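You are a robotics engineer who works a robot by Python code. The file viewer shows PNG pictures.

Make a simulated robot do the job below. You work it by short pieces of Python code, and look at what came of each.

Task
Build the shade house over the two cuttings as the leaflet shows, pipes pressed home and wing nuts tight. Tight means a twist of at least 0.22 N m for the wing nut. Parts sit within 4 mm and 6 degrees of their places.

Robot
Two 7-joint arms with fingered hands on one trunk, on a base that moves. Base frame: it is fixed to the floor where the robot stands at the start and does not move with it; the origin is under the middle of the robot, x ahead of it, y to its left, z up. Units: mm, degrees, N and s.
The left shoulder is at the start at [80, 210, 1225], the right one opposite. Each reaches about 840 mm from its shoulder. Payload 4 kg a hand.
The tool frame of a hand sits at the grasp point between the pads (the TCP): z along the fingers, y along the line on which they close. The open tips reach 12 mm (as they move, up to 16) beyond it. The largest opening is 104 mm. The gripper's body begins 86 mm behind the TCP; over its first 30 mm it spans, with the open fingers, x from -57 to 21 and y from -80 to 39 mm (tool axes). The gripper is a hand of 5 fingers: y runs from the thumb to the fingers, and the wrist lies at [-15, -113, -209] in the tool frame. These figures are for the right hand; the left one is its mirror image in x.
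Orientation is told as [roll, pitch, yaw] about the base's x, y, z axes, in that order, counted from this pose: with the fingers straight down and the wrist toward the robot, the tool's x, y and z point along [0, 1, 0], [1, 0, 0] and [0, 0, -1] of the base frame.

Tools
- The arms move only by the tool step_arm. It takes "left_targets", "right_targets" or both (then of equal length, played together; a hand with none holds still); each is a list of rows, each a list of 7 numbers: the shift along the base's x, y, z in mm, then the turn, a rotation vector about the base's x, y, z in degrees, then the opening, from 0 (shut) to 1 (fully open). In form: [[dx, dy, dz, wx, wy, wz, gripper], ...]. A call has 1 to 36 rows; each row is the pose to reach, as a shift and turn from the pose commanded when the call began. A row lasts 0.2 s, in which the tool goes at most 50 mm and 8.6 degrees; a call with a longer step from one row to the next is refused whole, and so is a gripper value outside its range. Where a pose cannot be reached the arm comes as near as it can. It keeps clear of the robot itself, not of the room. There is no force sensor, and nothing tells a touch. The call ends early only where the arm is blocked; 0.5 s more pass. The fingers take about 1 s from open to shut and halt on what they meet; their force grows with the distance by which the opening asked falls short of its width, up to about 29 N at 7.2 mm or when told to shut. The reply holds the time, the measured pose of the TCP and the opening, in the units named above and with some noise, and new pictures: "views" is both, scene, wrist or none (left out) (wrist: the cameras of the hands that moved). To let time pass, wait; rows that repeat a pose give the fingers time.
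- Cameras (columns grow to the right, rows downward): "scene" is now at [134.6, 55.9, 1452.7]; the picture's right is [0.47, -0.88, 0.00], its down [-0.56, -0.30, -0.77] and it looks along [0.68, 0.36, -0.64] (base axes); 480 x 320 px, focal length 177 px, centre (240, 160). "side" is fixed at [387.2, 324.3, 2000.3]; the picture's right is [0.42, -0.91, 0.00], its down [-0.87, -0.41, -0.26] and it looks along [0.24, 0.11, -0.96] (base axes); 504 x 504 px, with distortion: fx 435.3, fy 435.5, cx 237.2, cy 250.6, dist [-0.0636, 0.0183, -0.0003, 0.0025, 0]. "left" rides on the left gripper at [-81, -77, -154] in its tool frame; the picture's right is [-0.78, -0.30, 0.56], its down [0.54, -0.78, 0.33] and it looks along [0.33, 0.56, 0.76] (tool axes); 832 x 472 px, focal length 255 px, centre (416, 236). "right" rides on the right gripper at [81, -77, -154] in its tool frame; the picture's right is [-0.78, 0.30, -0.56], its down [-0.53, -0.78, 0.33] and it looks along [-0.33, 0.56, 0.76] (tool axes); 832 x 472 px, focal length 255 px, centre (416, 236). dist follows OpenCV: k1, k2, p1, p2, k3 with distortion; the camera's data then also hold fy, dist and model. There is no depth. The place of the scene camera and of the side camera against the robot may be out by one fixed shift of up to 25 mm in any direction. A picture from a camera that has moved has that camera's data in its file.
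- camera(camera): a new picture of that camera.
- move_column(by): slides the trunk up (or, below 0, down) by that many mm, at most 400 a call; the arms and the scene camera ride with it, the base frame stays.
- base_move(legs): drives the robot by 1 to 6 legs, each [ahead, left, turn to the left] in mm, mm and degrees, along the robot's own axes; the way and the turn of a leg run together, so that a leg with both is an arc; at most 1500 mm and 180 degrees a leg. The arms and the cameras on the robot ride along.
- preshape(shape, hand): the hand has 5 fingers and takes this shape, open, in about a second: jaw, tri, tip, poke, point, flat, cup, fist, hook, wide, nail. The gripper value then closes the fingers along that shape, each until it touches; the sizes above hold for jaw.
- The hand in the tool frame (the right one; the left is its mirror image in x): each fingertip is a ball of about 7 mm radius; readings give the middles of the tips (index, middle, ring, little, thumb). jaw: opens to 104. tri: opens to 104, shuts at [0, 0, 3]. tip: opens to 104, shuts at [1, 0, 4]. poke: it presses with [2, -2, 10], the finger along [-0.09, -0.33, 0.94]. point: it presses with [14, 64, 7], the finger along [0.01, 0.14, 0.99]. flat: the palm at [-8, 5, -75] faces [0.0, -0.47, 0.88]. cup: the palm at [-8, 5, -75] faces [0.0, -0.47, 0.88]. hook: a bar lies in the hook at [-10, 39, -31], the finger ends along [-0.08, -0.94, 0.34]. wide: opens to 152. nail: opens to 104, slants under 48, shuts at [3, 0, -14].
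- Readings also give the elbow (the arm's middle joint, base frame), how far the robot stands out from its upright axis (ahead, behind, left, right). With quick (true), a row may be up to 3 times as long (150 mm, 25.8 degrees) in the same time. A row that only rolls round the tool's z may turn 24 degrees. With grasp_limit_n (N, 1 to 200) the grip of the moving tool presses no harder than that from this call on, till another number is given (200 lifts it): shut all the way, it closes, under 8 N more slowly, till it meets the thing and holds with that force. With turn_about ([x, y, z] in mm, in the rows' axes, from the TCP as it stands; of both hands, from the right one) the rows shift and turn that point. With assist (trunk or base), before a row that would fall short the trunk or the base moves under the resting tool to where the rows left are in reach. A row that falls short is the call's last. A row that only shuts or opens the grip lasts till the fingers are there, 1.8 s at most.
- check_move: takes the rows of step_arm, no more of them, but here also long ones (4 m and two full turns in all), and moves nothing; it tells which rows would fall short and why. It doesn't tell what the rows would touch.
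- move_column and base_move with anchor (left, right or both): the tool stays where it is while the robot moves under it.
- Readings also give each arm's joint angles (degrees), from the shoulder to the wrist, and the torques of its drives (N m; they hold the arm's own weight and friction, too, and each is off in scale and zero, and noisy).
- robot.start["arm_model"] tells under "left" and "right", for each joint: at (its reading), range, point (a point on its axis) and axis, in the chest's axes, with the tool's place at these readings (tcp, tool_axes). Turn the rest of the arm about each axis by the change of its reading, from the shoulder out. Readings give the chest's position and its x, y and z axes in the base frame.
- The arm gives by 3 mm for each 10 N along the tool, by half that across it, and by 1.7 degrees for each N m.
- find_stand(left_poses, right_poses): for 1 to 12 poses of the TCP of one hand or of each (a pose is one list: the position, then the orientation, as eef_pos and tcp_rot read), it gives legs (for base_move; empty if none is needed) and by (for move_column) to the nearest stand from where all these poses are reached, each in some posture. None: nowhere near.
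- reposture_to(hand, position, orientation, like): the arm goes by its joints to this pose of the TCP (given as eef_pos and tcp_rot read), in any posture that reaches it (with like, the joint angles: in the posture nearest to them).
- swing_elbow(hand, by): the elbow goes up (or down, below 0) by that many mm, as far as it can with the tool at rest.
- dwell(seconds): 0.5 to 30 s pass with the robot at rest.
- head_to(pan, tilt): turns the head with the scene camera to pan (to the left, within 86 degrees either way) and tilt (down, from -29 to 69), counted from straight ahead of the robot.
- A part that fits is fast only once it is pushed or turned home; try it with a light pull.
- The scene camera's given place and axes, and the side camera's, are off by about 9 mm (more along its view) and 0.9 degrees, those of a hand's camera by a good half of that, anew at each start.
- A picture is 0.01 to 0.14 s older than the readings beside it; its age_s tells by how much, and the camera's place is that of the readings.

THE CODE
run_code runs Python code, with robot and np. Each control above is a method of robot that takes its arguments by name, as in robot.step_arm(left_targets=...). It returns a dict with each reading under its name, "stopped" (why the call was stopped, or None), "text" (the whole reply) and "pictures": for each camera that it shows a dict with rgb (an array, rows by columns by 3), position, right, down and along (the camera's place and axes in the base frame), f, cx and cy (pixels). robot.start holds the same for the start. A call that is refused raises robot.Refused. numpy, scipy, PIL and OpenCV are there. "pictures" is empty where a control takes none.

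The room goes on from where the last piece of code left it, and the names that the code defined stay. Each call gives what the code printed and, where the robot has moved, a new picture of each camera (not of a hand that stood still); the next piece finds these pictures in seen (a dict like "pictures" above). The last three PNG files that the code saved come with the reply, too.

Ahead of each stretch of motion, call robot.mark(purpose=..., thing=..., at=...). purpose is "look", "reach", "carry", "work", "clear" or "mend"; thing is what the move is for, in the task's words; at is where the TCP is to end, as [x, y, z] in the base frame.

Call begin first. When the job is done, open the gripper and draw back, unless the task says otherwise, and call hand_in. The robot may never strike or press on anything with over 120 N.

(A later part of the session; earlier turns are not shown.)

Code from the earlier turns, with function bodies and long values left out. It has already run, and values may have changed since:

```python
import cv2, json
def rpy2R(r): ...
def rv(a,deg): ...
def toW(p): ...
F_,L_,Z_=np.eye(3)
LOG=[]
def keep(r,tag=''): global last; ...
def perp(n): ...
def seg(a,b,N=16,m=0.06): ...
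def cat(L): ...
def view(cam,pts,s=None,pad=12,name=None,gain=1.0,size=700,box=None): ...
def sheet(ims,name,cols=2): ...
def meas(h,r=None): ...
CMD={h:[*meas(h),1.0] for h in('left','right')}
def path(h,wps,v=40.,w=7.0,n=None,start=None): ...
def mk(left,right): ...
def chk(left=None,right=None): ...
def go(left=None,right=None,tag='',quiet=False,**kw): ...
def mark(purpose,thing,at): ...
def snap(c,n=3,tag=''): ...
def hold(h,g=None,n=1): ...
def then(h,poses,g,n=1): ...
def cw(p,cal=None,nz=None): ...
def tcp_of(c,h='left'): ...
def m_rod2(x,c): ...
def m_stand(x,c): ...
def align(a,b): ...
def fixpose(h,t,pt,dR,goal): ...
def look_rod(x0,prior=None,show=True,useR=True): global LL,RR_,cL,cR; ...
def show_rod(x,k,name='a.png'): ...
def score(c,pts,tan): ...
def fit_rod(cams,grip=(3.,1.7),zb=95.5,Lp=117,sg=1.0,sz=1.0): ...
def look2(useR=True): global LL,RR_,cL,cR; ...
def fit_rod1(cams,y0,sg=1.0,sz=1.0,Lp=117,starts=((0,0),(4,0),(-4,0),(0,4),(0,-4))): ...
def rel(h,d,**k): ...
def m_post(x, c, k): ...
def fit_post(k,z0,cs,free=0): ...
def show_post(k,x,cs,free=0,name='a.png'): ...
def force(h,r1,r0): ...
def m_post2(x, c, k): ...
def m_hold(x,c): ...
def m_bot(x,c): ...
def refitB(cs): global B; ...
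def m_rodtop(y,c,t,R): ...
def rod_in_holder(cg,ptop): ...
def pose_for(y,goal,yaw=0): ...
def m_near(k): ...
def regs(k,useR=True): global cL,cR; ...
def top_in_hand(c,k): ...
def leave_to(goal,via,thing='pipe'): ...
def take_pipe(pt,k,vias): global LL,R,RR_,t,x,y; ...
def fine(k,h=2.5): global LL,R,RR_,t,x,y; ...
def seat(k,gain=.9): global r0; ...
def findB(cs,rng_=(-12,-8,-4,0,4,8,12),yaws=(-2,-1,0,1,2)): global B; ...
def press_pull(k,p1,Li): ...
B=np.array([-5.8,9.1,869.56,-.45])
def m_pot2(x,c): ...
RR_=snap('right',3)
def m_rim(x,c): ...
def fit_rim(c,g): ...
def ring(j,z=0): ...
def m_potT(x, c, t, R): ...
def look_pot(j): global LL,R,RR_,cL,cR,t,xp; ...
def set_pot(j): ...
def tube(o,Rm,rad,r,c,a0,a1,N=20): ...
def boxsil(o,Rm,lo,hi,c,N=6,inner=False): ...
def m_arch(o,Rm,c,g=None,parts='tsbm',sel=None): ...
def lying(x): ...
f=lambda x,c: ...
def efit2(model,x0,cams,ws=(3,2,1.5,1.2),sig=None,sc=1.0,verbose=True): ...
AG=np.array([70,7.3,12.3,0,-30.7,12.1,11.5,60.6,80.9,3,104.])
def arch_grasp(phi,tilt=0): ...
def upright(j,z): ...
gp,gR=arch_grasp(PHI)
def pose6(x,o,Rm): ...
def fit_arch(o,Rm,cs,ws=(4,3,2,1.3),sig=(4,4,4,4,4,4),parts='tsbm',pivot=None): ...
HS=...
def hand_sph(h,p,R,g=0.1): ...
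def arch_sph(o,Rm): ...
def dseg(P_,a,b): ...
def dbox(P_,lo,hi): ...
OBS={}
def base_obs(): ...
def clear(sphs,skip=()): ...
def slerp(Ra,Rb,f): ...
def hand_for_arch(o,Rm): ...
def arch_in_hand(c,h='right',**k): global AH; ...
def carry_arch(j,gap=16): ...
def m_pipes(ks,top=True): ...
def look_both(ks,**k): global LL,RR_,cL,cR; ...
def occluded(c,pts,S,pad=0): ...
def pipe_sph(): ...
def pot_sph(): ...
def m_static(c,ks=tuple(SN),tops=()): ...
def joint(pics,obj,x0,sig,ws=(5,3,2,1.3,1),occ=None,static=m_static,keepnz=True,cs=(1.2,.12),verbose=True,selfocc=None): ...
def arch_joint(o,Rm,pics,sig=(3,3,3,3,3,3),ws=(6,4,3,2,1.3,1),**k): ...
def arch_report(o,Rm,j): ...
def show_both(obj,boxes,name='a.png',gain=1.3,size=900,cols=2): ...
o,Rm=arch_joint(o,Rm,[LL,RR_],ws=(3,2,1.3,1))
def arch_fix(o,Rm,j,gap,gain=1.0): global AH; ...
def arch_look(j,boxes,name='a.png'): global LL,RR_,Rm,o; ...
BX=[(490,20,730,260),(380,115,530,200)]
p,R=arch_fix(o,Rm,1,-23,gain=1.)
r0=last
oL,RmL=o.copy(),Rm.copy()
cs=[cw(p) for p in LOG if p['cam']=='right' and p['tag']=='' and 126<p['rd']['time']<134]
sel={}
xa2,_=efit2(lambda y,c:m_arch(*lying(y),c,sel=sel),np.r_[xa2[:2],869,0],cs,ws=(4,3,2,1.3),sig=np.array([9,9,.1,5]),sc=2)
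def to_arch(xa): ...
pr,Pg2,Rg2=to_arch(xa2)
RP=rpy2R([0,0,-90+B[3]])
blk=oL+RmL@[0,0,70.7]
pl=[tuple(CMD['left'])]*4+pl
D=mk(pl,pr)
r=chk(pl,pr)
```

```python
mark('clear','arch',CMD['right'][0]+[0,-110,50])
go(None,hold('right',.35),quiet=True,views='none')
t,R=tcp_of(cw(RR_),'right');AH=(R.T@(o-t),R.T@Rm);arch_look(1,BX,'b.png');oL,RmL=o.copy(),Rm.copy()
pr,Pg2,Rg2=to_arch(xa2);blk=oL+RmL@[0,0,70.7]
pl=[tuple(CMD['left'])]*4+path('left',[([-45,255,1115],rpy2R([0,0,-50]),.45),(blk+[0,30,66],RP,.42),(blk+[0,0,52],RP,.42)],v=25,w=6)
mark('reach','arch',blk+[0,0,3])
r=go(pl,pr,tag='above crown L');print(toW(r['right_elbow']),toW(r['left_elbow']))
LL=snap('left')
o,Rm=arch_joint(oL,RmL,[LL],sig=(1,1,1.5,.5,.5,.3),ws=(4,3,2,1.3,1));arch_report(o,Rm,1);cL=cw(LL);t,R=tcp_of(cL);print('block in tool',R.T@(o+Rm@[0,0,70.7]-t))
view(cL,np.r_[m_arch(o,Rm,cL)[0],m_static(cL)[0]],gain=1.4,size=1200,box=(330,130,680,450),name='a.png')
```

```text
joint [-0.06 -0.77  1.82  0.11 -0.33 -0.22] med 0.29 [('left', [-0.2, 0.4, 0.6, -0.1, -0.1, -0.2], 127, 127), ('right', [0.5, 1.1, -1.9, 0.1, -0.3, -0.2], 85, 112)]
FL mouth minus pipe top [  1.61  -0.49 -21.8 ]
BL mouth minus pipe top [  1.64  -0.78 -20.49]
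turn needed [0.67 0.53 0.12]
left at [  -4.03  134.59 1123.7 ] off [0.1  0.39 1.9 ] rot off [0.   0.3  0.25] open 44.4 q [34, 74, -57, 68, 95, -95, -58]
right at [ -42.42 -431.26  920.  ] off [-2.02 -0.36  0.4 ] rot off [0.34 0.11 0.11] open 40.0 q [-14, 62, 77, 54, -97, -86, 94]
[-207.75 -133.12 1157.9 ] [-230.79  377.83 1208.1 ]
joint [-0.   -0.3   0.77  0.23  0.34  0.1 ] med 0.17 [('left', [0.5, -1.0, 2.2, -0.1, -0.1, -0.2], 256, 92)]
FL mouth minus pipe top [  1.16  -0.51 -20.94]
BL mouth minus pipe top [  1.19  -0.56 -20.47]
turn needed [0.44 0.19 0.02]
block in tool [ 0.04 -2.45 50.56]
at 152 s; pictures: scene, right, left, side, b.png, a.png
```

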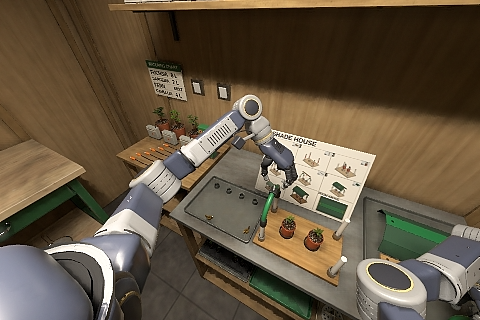

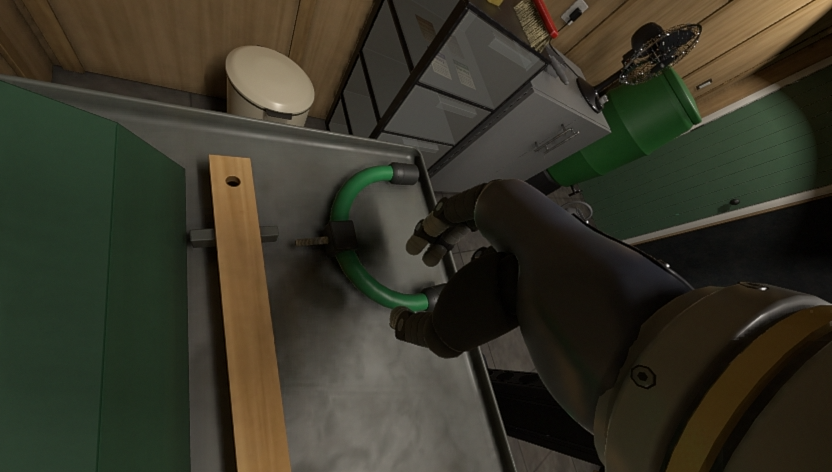

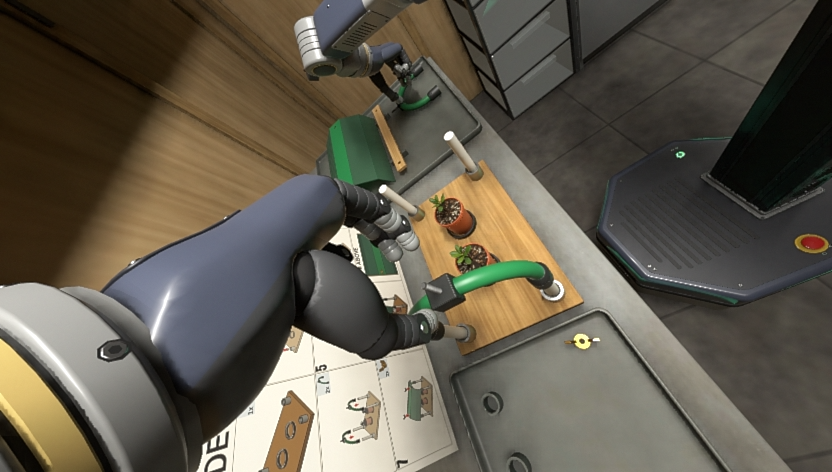

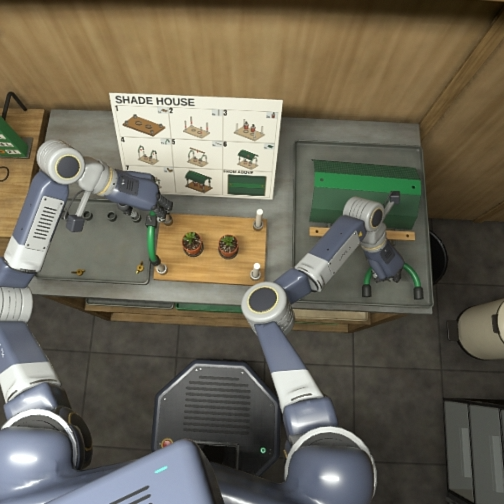

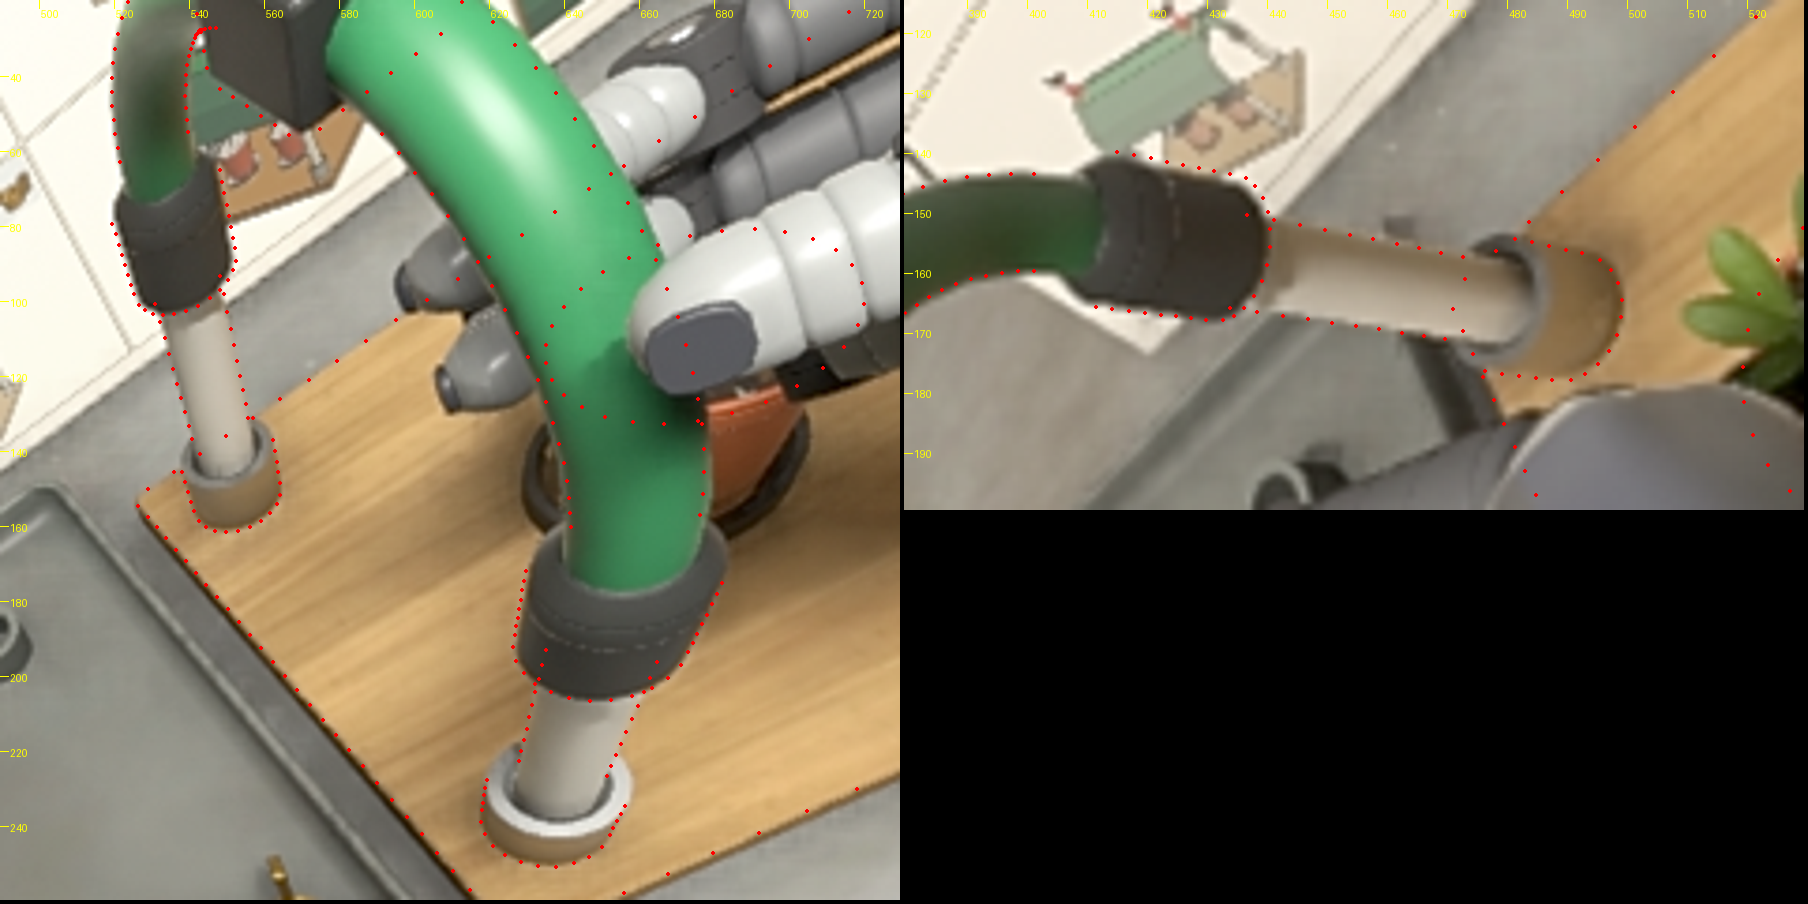

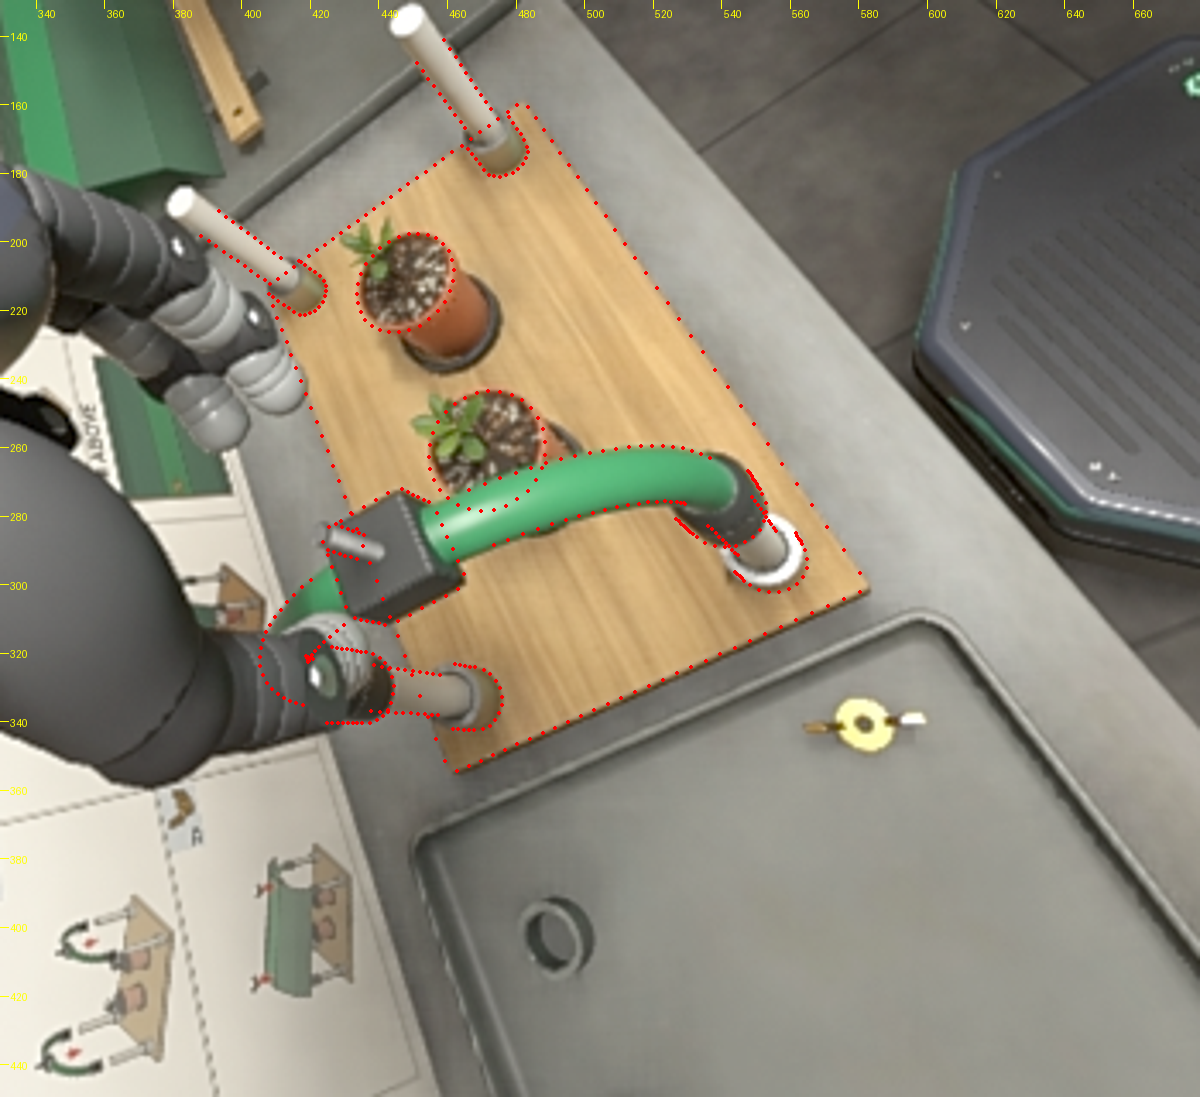

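```python
def press_arch(j,o,Rm,depth=19):
    global r0,LL
    t,R=tcp_of(cw(LL));e=R.T@(o+Rm@[0,0,70.7]-t);p1=CMD['left'][0]+R@(e-[.3,-1,5])
    pl=path('left',[(p1+[0,0,20],None,.38),(p1,None,.32)],v=18)
    r0=go(then('left',pl+pl[-1:],0.,1),grasp_limit_n=20,tag='grip crown');print(r0['left_fingertips']);ims=[]
    def see():
        global LL
        LL=snap('left');o2,R2_=arch_joint(o,Rm,[LL],sig=(1,1,3,.7,.7,.3),ws=(4,3,2,1.3,1));arch_report(o2,R2_,j);c=cw(LL);t,R=tcp_of(c);print('tcp',t,'block in tool',R.T@(o2+R2_@[0,0,70.7]-t))
        ims.append(view(c,m_arch(o2,R2_,c)[0],gain=1.5,size=750,box=(370,220,600,350)));return o2,R2_
    see()
    if 17<r0['left_opening']<26:
        mark('work','arch',p1-[0,0,2])
        r=go(path('left',[(p1-[0,0,depth],)],v=4),tag='press crown');print('force',force('left',r,r0),r['left_fingertips']);see()
    sheet(ims,'a.png');return p1,see,ims
p1,see,ims=press_arch(1,o,Rm)
```

```text
left at [  -4.12  135.17 1077.2 ] off [ 0.48 -0.41  0.96] rot off [0.   0.3  0.25] open 18.0 q [35, 70, -60, 69, 92, -91, -61]
[[-9.4, 17.4, 3.4], [8.5, 17.4, 4.7], [25.3, -6.7, -60.9], [36.3, -8.4, -66.5], [-0.1, -16.1, 2.7]]
joint [ 0.06 -1.63 -1.22  1.13  0.14 -0.16] med 0.21 [('left', [1.0, -1.8, 3.1, 0.1, -0.1, -0.1], 221, 69)]
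FL mouth minus pipe top [  1.03  -0.59 -22.11]
BL mouth minus pipe top [  1.06  -1.05 -22.02]
turn needed [-0.69  0.04  0.19]
tcp [  -4.88  131.73 1075.73] block in tool [1.05 0.11 6.84]
left at [  -3.36  134.11 1070.1 ] off [ 1.23 -1.48 12.86] rot off [-0.3  -0.4   0.15] open 20.0 q [34, 69, -60, 68, 92, -90, -62]
force [  4.21   0.28 -27.14] [[-9.3, 16.6, 2.6], [9.3, 16.2, 1.8], [25.4, -5.3, -66.2], [37.0, -5.2, -71.1], [0.1, -17.2, 3.4]]
joint [ 0.15 -2.09 -3.27  1.05  0.08 -0.12] med 0.19 [('left', [1.1, -1.9, 2.5, 0.0, -0.1, -0.1], 224, 66)]
FL mouth minus pipe top [  1.2   -1.18 -24.18]
BL mouth minus pipe top [  1.24  -1.53 -23.93]
turn needed [-0.61  0.11  0.14]
tcp [  -4.39  130.82 1068.72] block in tool [ 0.58 -0.42  1.82]
at 157 s; pictures: scene, left, side, a.png
```

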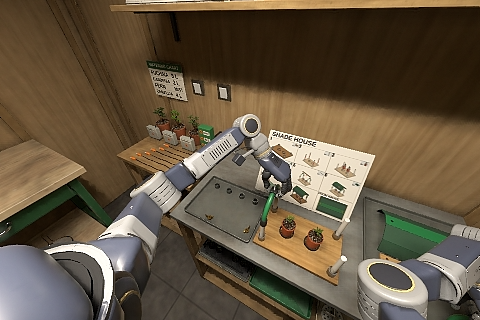

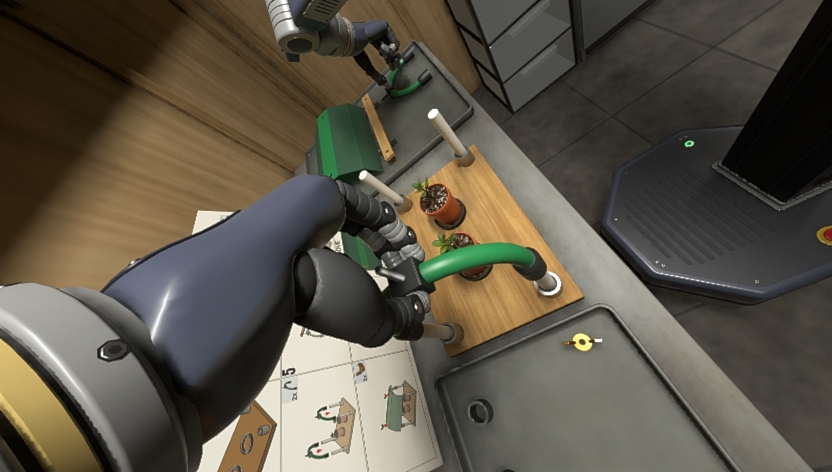

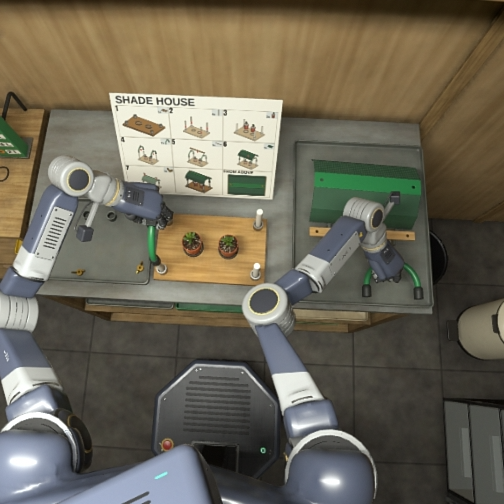

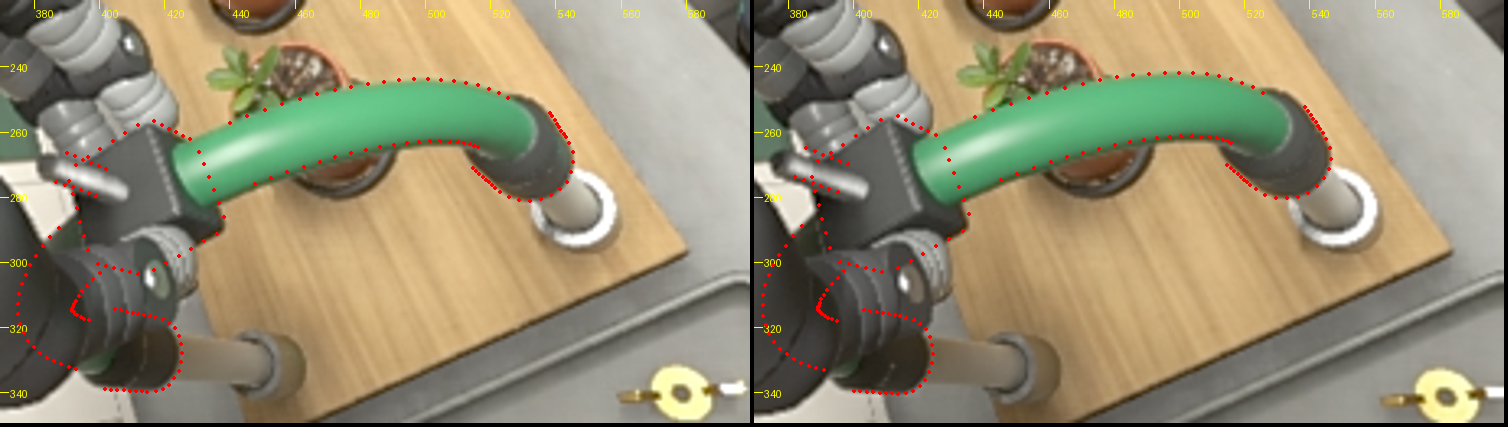

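```python
r=go(rel('left',[0,0,-5],n=2),grasp_limit_n=27,tag='press crown');print('force',force('left',r,r0),r['left_fingertips']);see()
zn=meas('left')[0][2]
r=go(path('left',[(np.r_[p1[:2],zn+5],)],n=5),grasp_limit_n=8,tag='pull crown');print('force',force('left',r,r0),r['left_fingertips']);oL,RmL=see()
sheet(ims,'a.png')
```

```text
left at [  -4.49  132.95 1068.6 ] off [ 0.11 -2.64 16.36] rot off [-0.4  -0.6   0.25] open 20.4 q [35, 68, -60, 68, 91, -90, -62]
force [  3.09   0.9  -33.43] [[-9.3, 16.6, 2.6], [9.3, 16.2, 1.8], [25.9, -4.0, -65.4], [37.0, -5.2, -71.1], [-0.7, -16.5, 2.4]]
joint [ 0.03 -2.52 -2.28  1.65 -0.01 -0.2 ] med 0.20 [('left', [0.9, -1.6, 1.7, 0.0, -0.1, -0.2], 227, 66)]
FL mouth minus pipe top [  1.19  -0.78 -23.2 ]
BL mouth minus pipe top [  1.23  -1.33 -22.76]
turn needed [-1.21  0.19  0.22]
tcp [  -5.04  129.77 1066.98] block in tool [ 1.09 -0.67 -0.98]
left at [  -5.28  133.92 1074.2 ] off [-0.68 -1.67  0.6 ] rot off [0.   0.2  0.25] open 20.6 q [34, 69, -60, 69, 92, -91, -61]
force [-0.67 -0.42 -0.04] [[-8.4, 16.7, 4.9], [8.7, 17.3, 2.9], [25.9, -4.0, -65.4], [37.0, -5.2, -71.1], [0.3, -17.0, 3.1]]
joint [-0.17 -2.83 -0.39  0.71  0.51 -0.13] med 0.19 [('left', [0.0, -1.4, 2.9, -0.0, -0.1, -0.1], 232, 68)]
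FL mouth minus pipe top [  0.31  -2.36 -21.18]
BL mouth minus pipe top [  0.35  -2.74 -21.98]
turn needed [-0.27 -0.32  0.16]
tcp [  -3.76  131.2  1072.23] block in tool [-0.15  0.57  2.86]
at 159 s; pictures: scene, left, side, a.png
```

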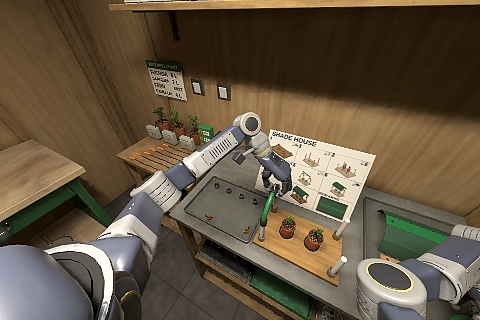

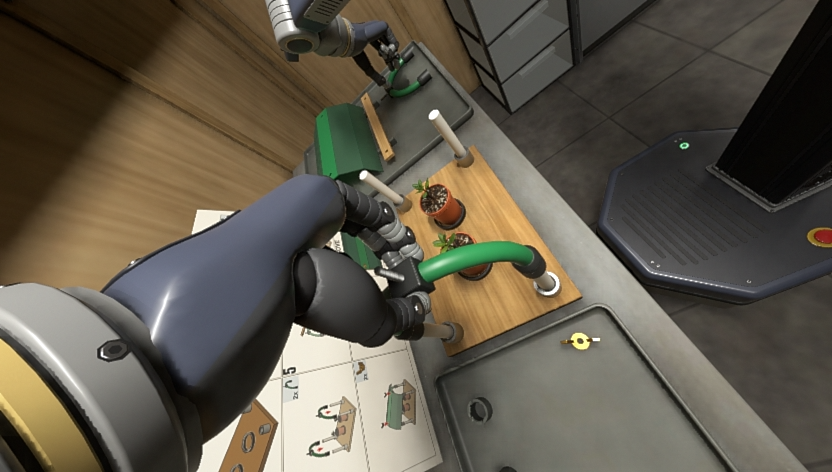

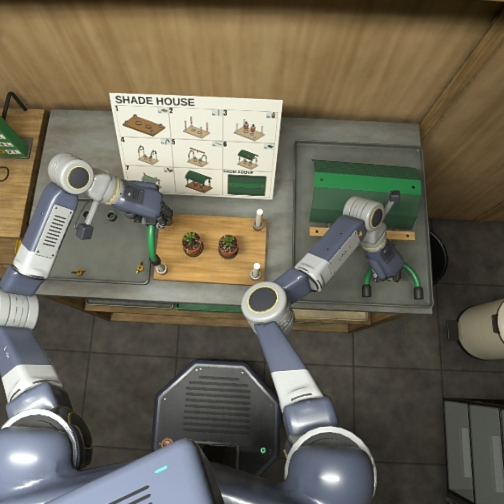

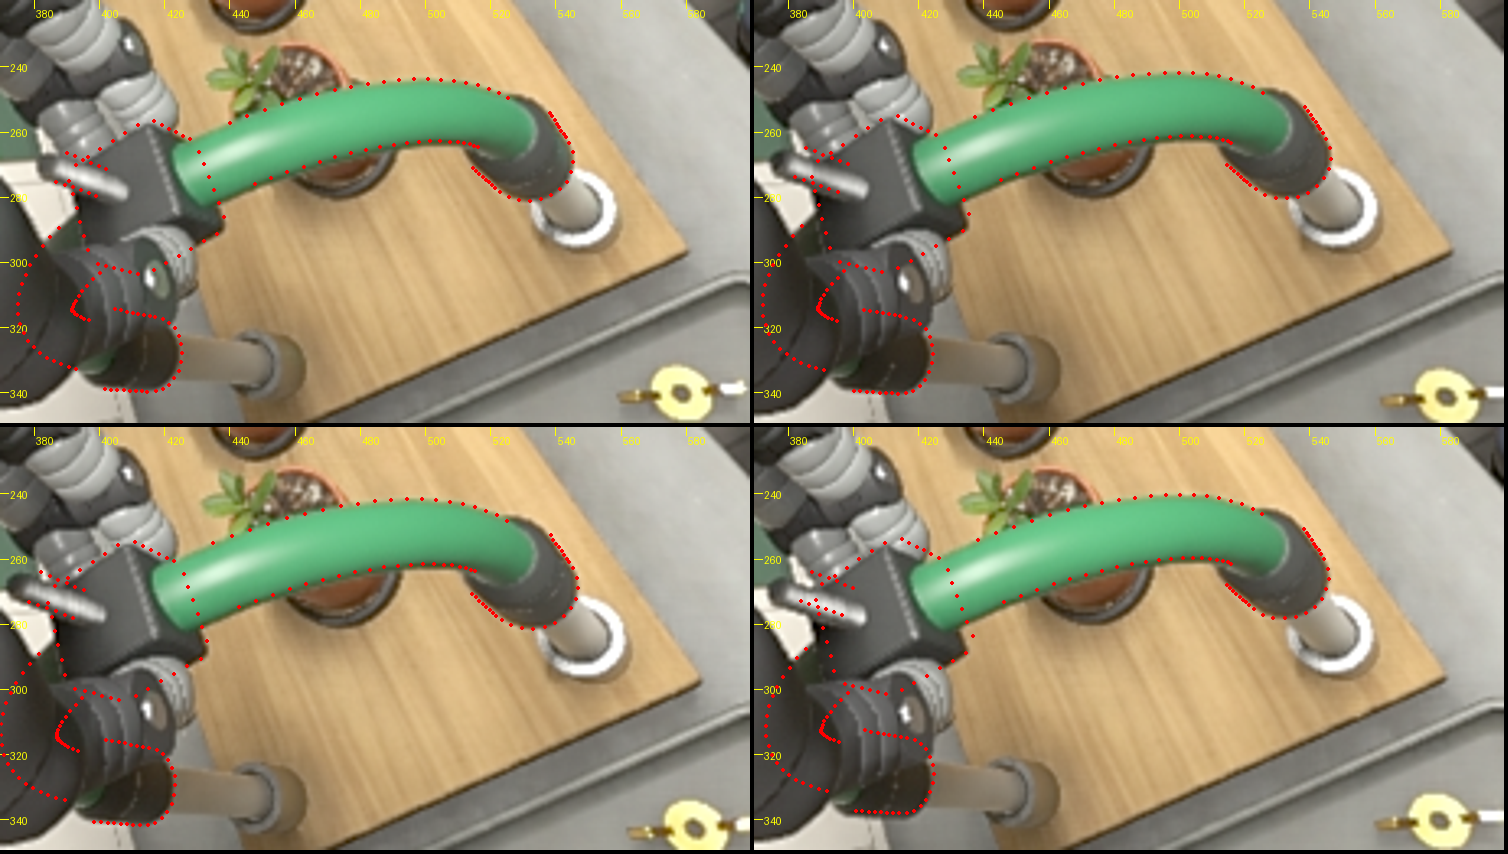

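```python
r=go(rel('left',[0,0,5],n=2),tag='pull crown');print('force',force('left',r,r0),r['left_fingertips']);oL,RmL=see()
sheet(ims[-2:],'a.png')
```

```text
left at [  -4.09  135.49 1078.7 ] off [ 0.5 -0.1  0.1] rot off [0.   0.2  0.25] open 18.8 q [34, 69, -59, 69, 92, -92, -61]
force [-0.42  0.43  1.03] [[-8.7, 17.4, 4.5], [8.5, 17.0, 4.5], [25.9, -4.0, -65.4], [37.0, -5.2, -71.1], [-0.6, -17.8, 3.2]]
joint [-0.41 -2.45  2.87  1.16  0.17 -0.16] med 0.19 [('left', [0.6, -1.3, 4.0, 0.1, -0.1, -0.1], 231, 68)]
FL mouth minus pipe top [  0.52  -1.38 -18.01]
BL mouth minus pipe top [  0.56  -1.82 -17.99]
turn needed [-0.72  0.02  0.18]
tcp [  -4.16  131.33 1076.95] block in tool [-0.14  0.55  4.  ]
at 159 s; pictures: scene, left, side, a.png
```

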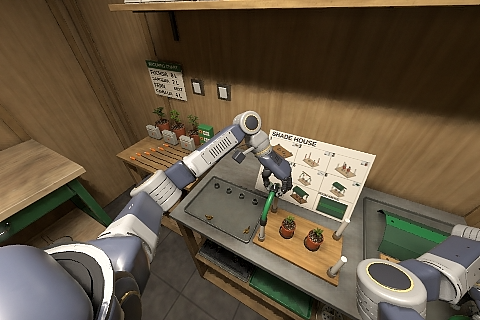

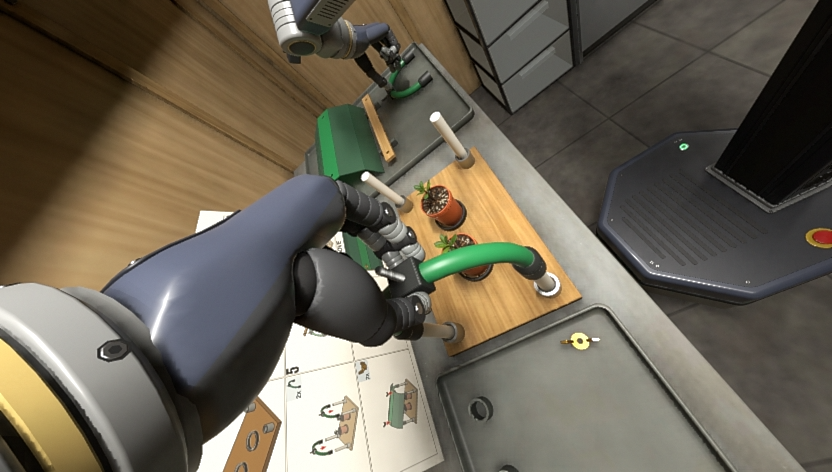

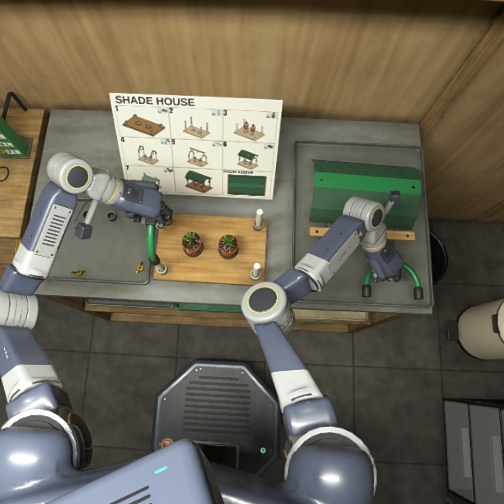

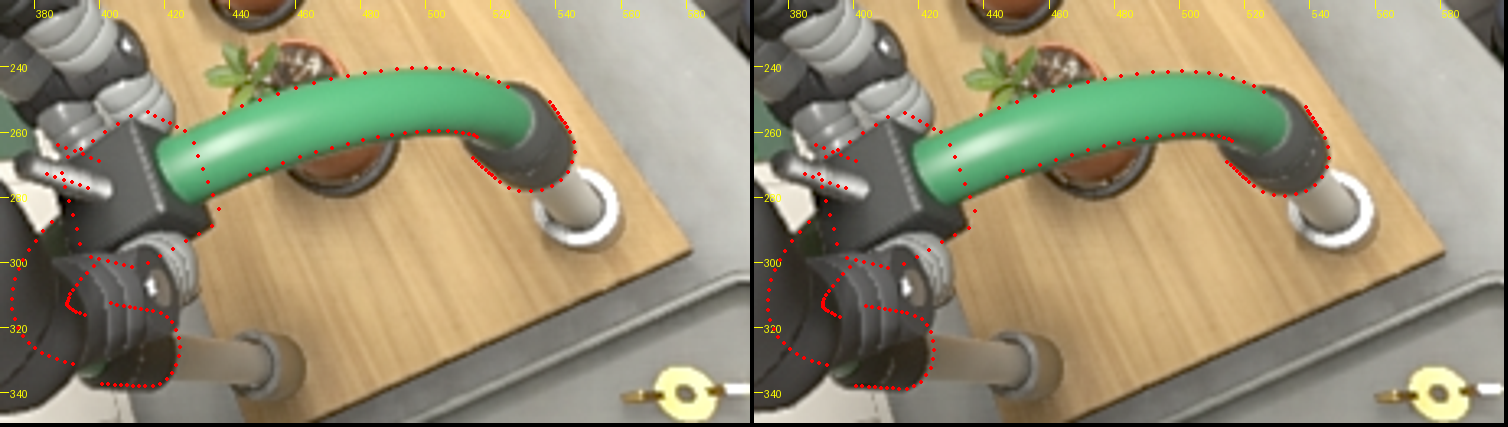

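```python
mark('mend','arch',CMD['left'][0]+[0,0,23])
r=go(rel('left',[0,0,23],v=7),tag='arch clear');print('force',force('left',r,r0),r['left_fingertips'])
LL=snap('left');t,R=tcp_of(cw(LL));o,Rm=arch_joint(oL+[0,0,22.5],RmL,[LL],sig=(2,2,2,1,1,1),ws=(4,3,2,1.3,1));arch_report(o,Rm,1);cL=cw(LL);t,R=tcp_of(cL);print('block in tool',R.T@(o+Rm@[0,0,70.7]-t))
view(cL,np.r_[m_arch(o,Rm,cL)[0],m_static(cL,tops=('FL','BL'))[0]],gain=1.5,size=1300,box=(370,220,600,360),name='a.png')
```

```text
left at [  -3.54  135.8  1102.8 ] off [1.06 0.21 1.2 ] rot off [0.1  0.2  0.25] open 18.8 q [34, 72, -59, 69, 94, -93, -59]
force [ 0.12  0.14 -0.44] [[-8.7, 17.4, 4.5], [8.5, 17.0, 4.5], [25.9, -4.0, -65.4], [37.0, -5.2, -71.1], [-0.6, -17.8, 3.2]]
joint [-0.12  0.21 -0.51  0.7   0.48 -0.15] med 0.18 [('left', [0.4, -1.5, 2.1, 0.0, 0.0, -0.1], 247, 68)]
FL mouth minus pipe top [-0.23 -0.2   4.14]
BL mouth minus pipe top [-0.2  -1.    2.97]
turn needed [-1.42 -0.46  0.33]
block in tool [0.2  1.75 6.72]
at 161 s; pictures: scene, left, side, a.png
```

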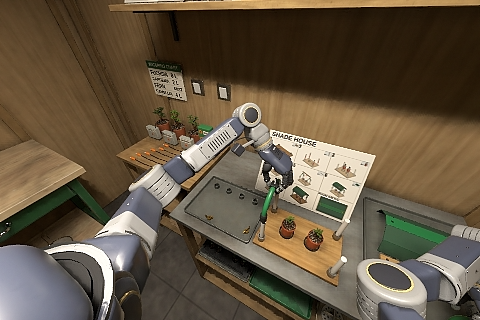

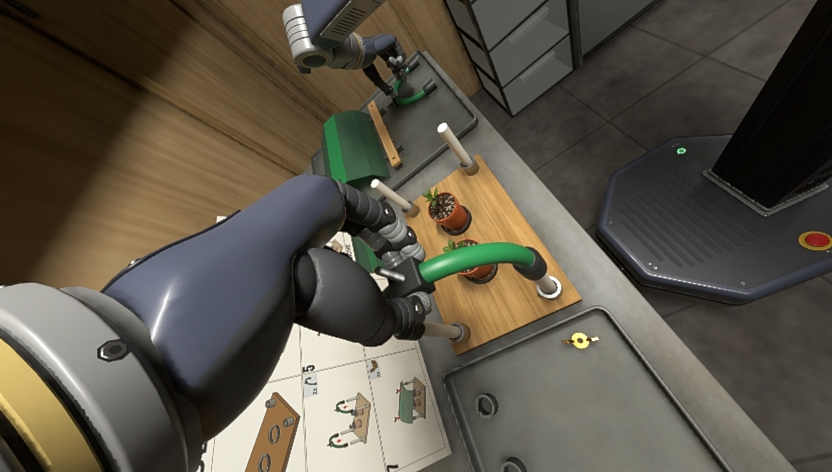

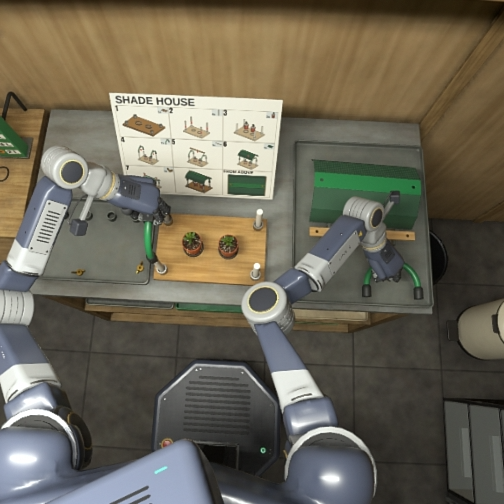

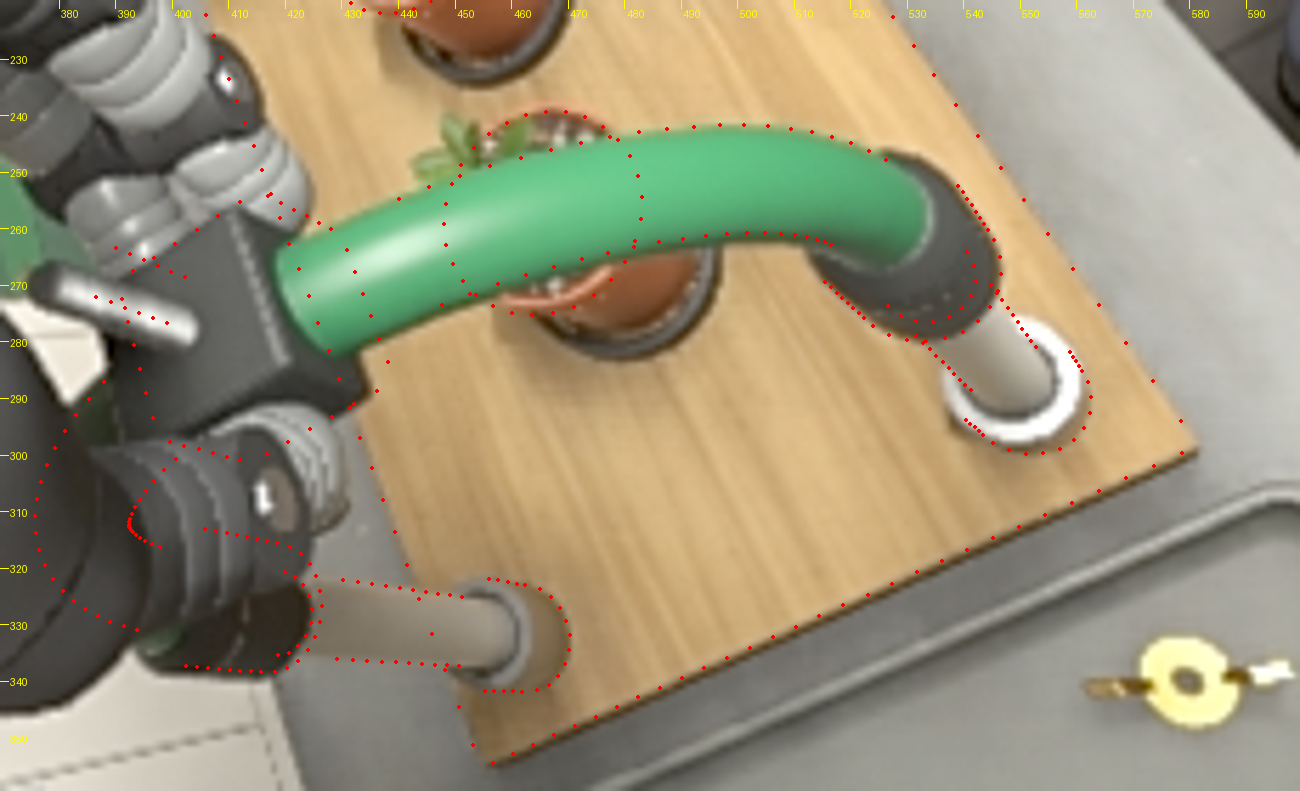

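```python
M2=np.zeros((472,832),np.uint8)
cv2.fillPoly(M2,[np.array([(0,275),(100,280),(180,225),(290,168),(345,172),(405,205),(426,250),(422,259),(409,253),(386,265),(372,260),(368,275),(386,286),(386,297),(420,287),(433,305),(425,322),(396,325),(385,345),(295,335),(275,400),(205,472),(0,472)])],1)
seq=[p for p in LOG if p['cam']=='left' and p['tag']=='' and p['rd']['time']>153]
_ma=m_arch
def m_arch(o,Rm,c,g=None,parts='tsbm',sel=None):
    E=[_ma(o,Rm,c,g,parts,sel)]
    if c.get('inner'):   # the lit edge between the block's top and its near end
        E.append(seg(o+Rm@[AG[5]-.5,-AG[6],AG[8]-.5],o+Rm@[AG[5]-.5,AG[6],AG[8]-.5],8,.12))
    return cat(E)
ims=[]
for p in seq:
    p['mask']=M2>0;t,R=tcp_of(cw(p));outs=[]
    for dz in(-3,1,5):
        Rm0=upright(1,0)[1];o0=t+R@[0,-1,dz]-Rm0@[0,0,70.7];q=dict(p)
        o2,R2_=arch_joint(o0,Rm0,[q],sig=(3,3,4,1.5,1.5,1),ws=(3,2,1.3,1),verbose=False);outs.append((score(cw(q),*m_arch(o2,R2_,cw(q))),o2,R2_,q['nz']))
    s,o2,R2_,p['nz']=max(outs,key=lambda a:a[0]);c=cw(p);t,R=tcp_of(c)
    print(p['rd']['time'],round(s),'tcp z',t[2].round(1),'block in tool',R.T@(o2+R2_@[0,0,70.7]-t));arch_report(o2,R2_,1)
    ims.append(view(c,m_arch(o2,R2_,c)[0],gain=1.5,size=750,box=(365,230,575,345)))
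sheet(ims,'b.png');o,Rm=o2,R2_
```

```text
154.8 72 tcp z 1076.1 block in tool [ 0.84 -0.42  6.07]
FL mouth minus pipe top [  1.17  -0.78 -21.24]
BL mouth minus pipe top [  1.2   -1.25 -20.67]
turn needed [-0.33  0.24  0.19]
156.6 72 tcp z 1069.0 block in tool [ 0.86 -1.54  0.3 ]
FL mouth minus pipe top [  1.31  -1.76 -22.35]
BL mouth minus pipe top [  1.35  -1.47 -22.27]
turn needed [ 0.1   0.03 -0.12]
157.3 73 tcp z 1067.3 block in tool [ 0.06 -0.52 -0.06]
FL mouth minus pipe top [  1.48  -1.28 -24.63]
BL mouth minus pipe top [  1.5   -1.34 -22.43]
turn needed [-1.25  0.91  0.01]
158.7 72 tcp z 1072.6 block in tool [-0.28 -0.56  1.44]
FL mouth minus pipe top [  0.47  -2.07 -19.56]
BL mouth minus pipe top [  0.51  -0.59 -19.95]
turn needed [-0.39 -0.16 -0.6 ]
159.5 75 tcp z 1077.3 block in tool [-0.68 -0.67  1.97]
FL mouth minus pipe top [  0.68  -1.08 -16.13]
BL mouth minus pipe top [  0.72  -0.65 -15.12]
turn needed [-0.51  0.41 -0.18]
160.7 77 tcp z 1101.5 block in tool [ 1.16 -1.07  0.91]
FL mouth minus pipe top [-0.37  1.03 10.97]
BL mouth minus pipe top [-0.36  0.8   8.33]
turn needed [-0.66 -1.07  0.1 ]
at 161 s; pictures: b.png
```

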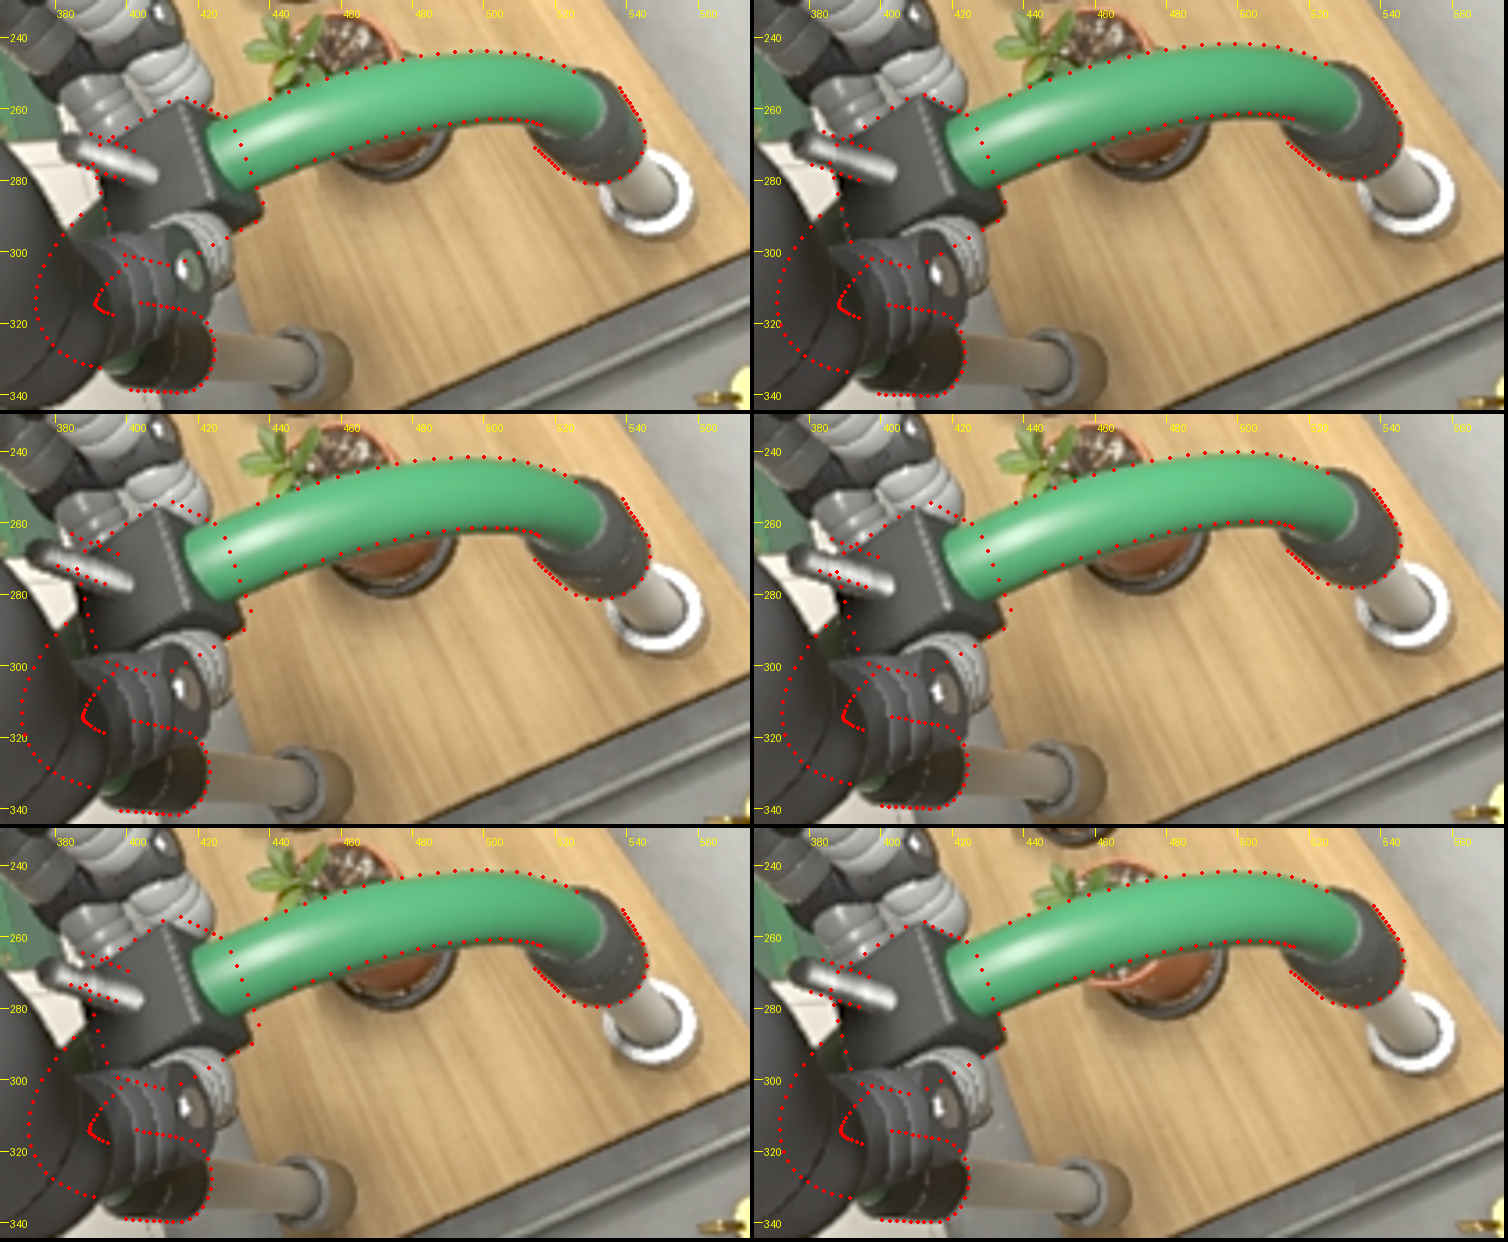

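```python
def see_crown(j,dz=1):
    global LL
    LL=snap('left');LL['mask']=M2>0;t,R=tcp_of(cw(LL));outs=[]
    for d in(-3,0,3):
        Rm0=upright(j,0)[1];o0=t+R@[0,-1,dz+d]-Rm0@[0,0,70.7];q=dict(LL)
        o2,R2_=arch_joint(o0,Rm0,[q],sig=(3,3,4,1.,1.,1),ws=(3,2,1.3,1),verbose=False);outs.append((score(cw(q),*m_arch(o2,R2_,cw(q))),o2,R2_,q['nz']))
    s,o2,R2_,LL['nz']=max(outs,key=lambda a:a[0]);c=cw(LL);t,R=tcp_of(c)
    print(round(s),'tcp',t,'nz',LL['nz'],'block in tool',R.T@(o2+R2_@[0,0,70.7]-t));arch_report(o2,R2_,j)
    ims.append(view(c,m_arch(o2,R2_,c)[0],gain=1.5,size=750,box=(365,230,595,355)));return o2,R2_
ims=[];p0,R0_,_=CMD['left'];R1_=rv(L_,-.3)@R0_
pl=path('left',[(p0+[-.2,-.5,-7],R1_),(p0+[-.2,-.5,-27],R1_)],v=4.5);r0=go(pl,tag='arch down again');print(r0['left_fingertips']);o,Rm=see_crown(1);sheet(ims,'a.png')
```

```text
left at [  -5.17  135.5  1075.7 ] off [-0.37  0.41  1.1 ] rot off [0.2  0.1  0.25] open 18.8 q [35, 69, -60, 70, 92, -91, -61]
[[-8.7, 17.4, 4.5], [8.5, 17.0, 4.5], [25.9, -4.0, -65.4], [37.0, -5.2, -71.1], [-0.6, -17.8, 3.2]]
71 tcp [  -5.39  132.19 1074.08] nz [ 0.12 -1.31  2.71 -0.   -0.09 -0.12] block in tool [ 0.59 -1.35  0.03]
FL mouth minus pipe top [  0.43  -0.47 -17.2 ]
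BL mouth minus pipe top [  0.47  -0.12 -16.61]
turn needed [ 0.11  0.24 -0.14]
at 163 s; pictures: scene, left, side, a.png
```

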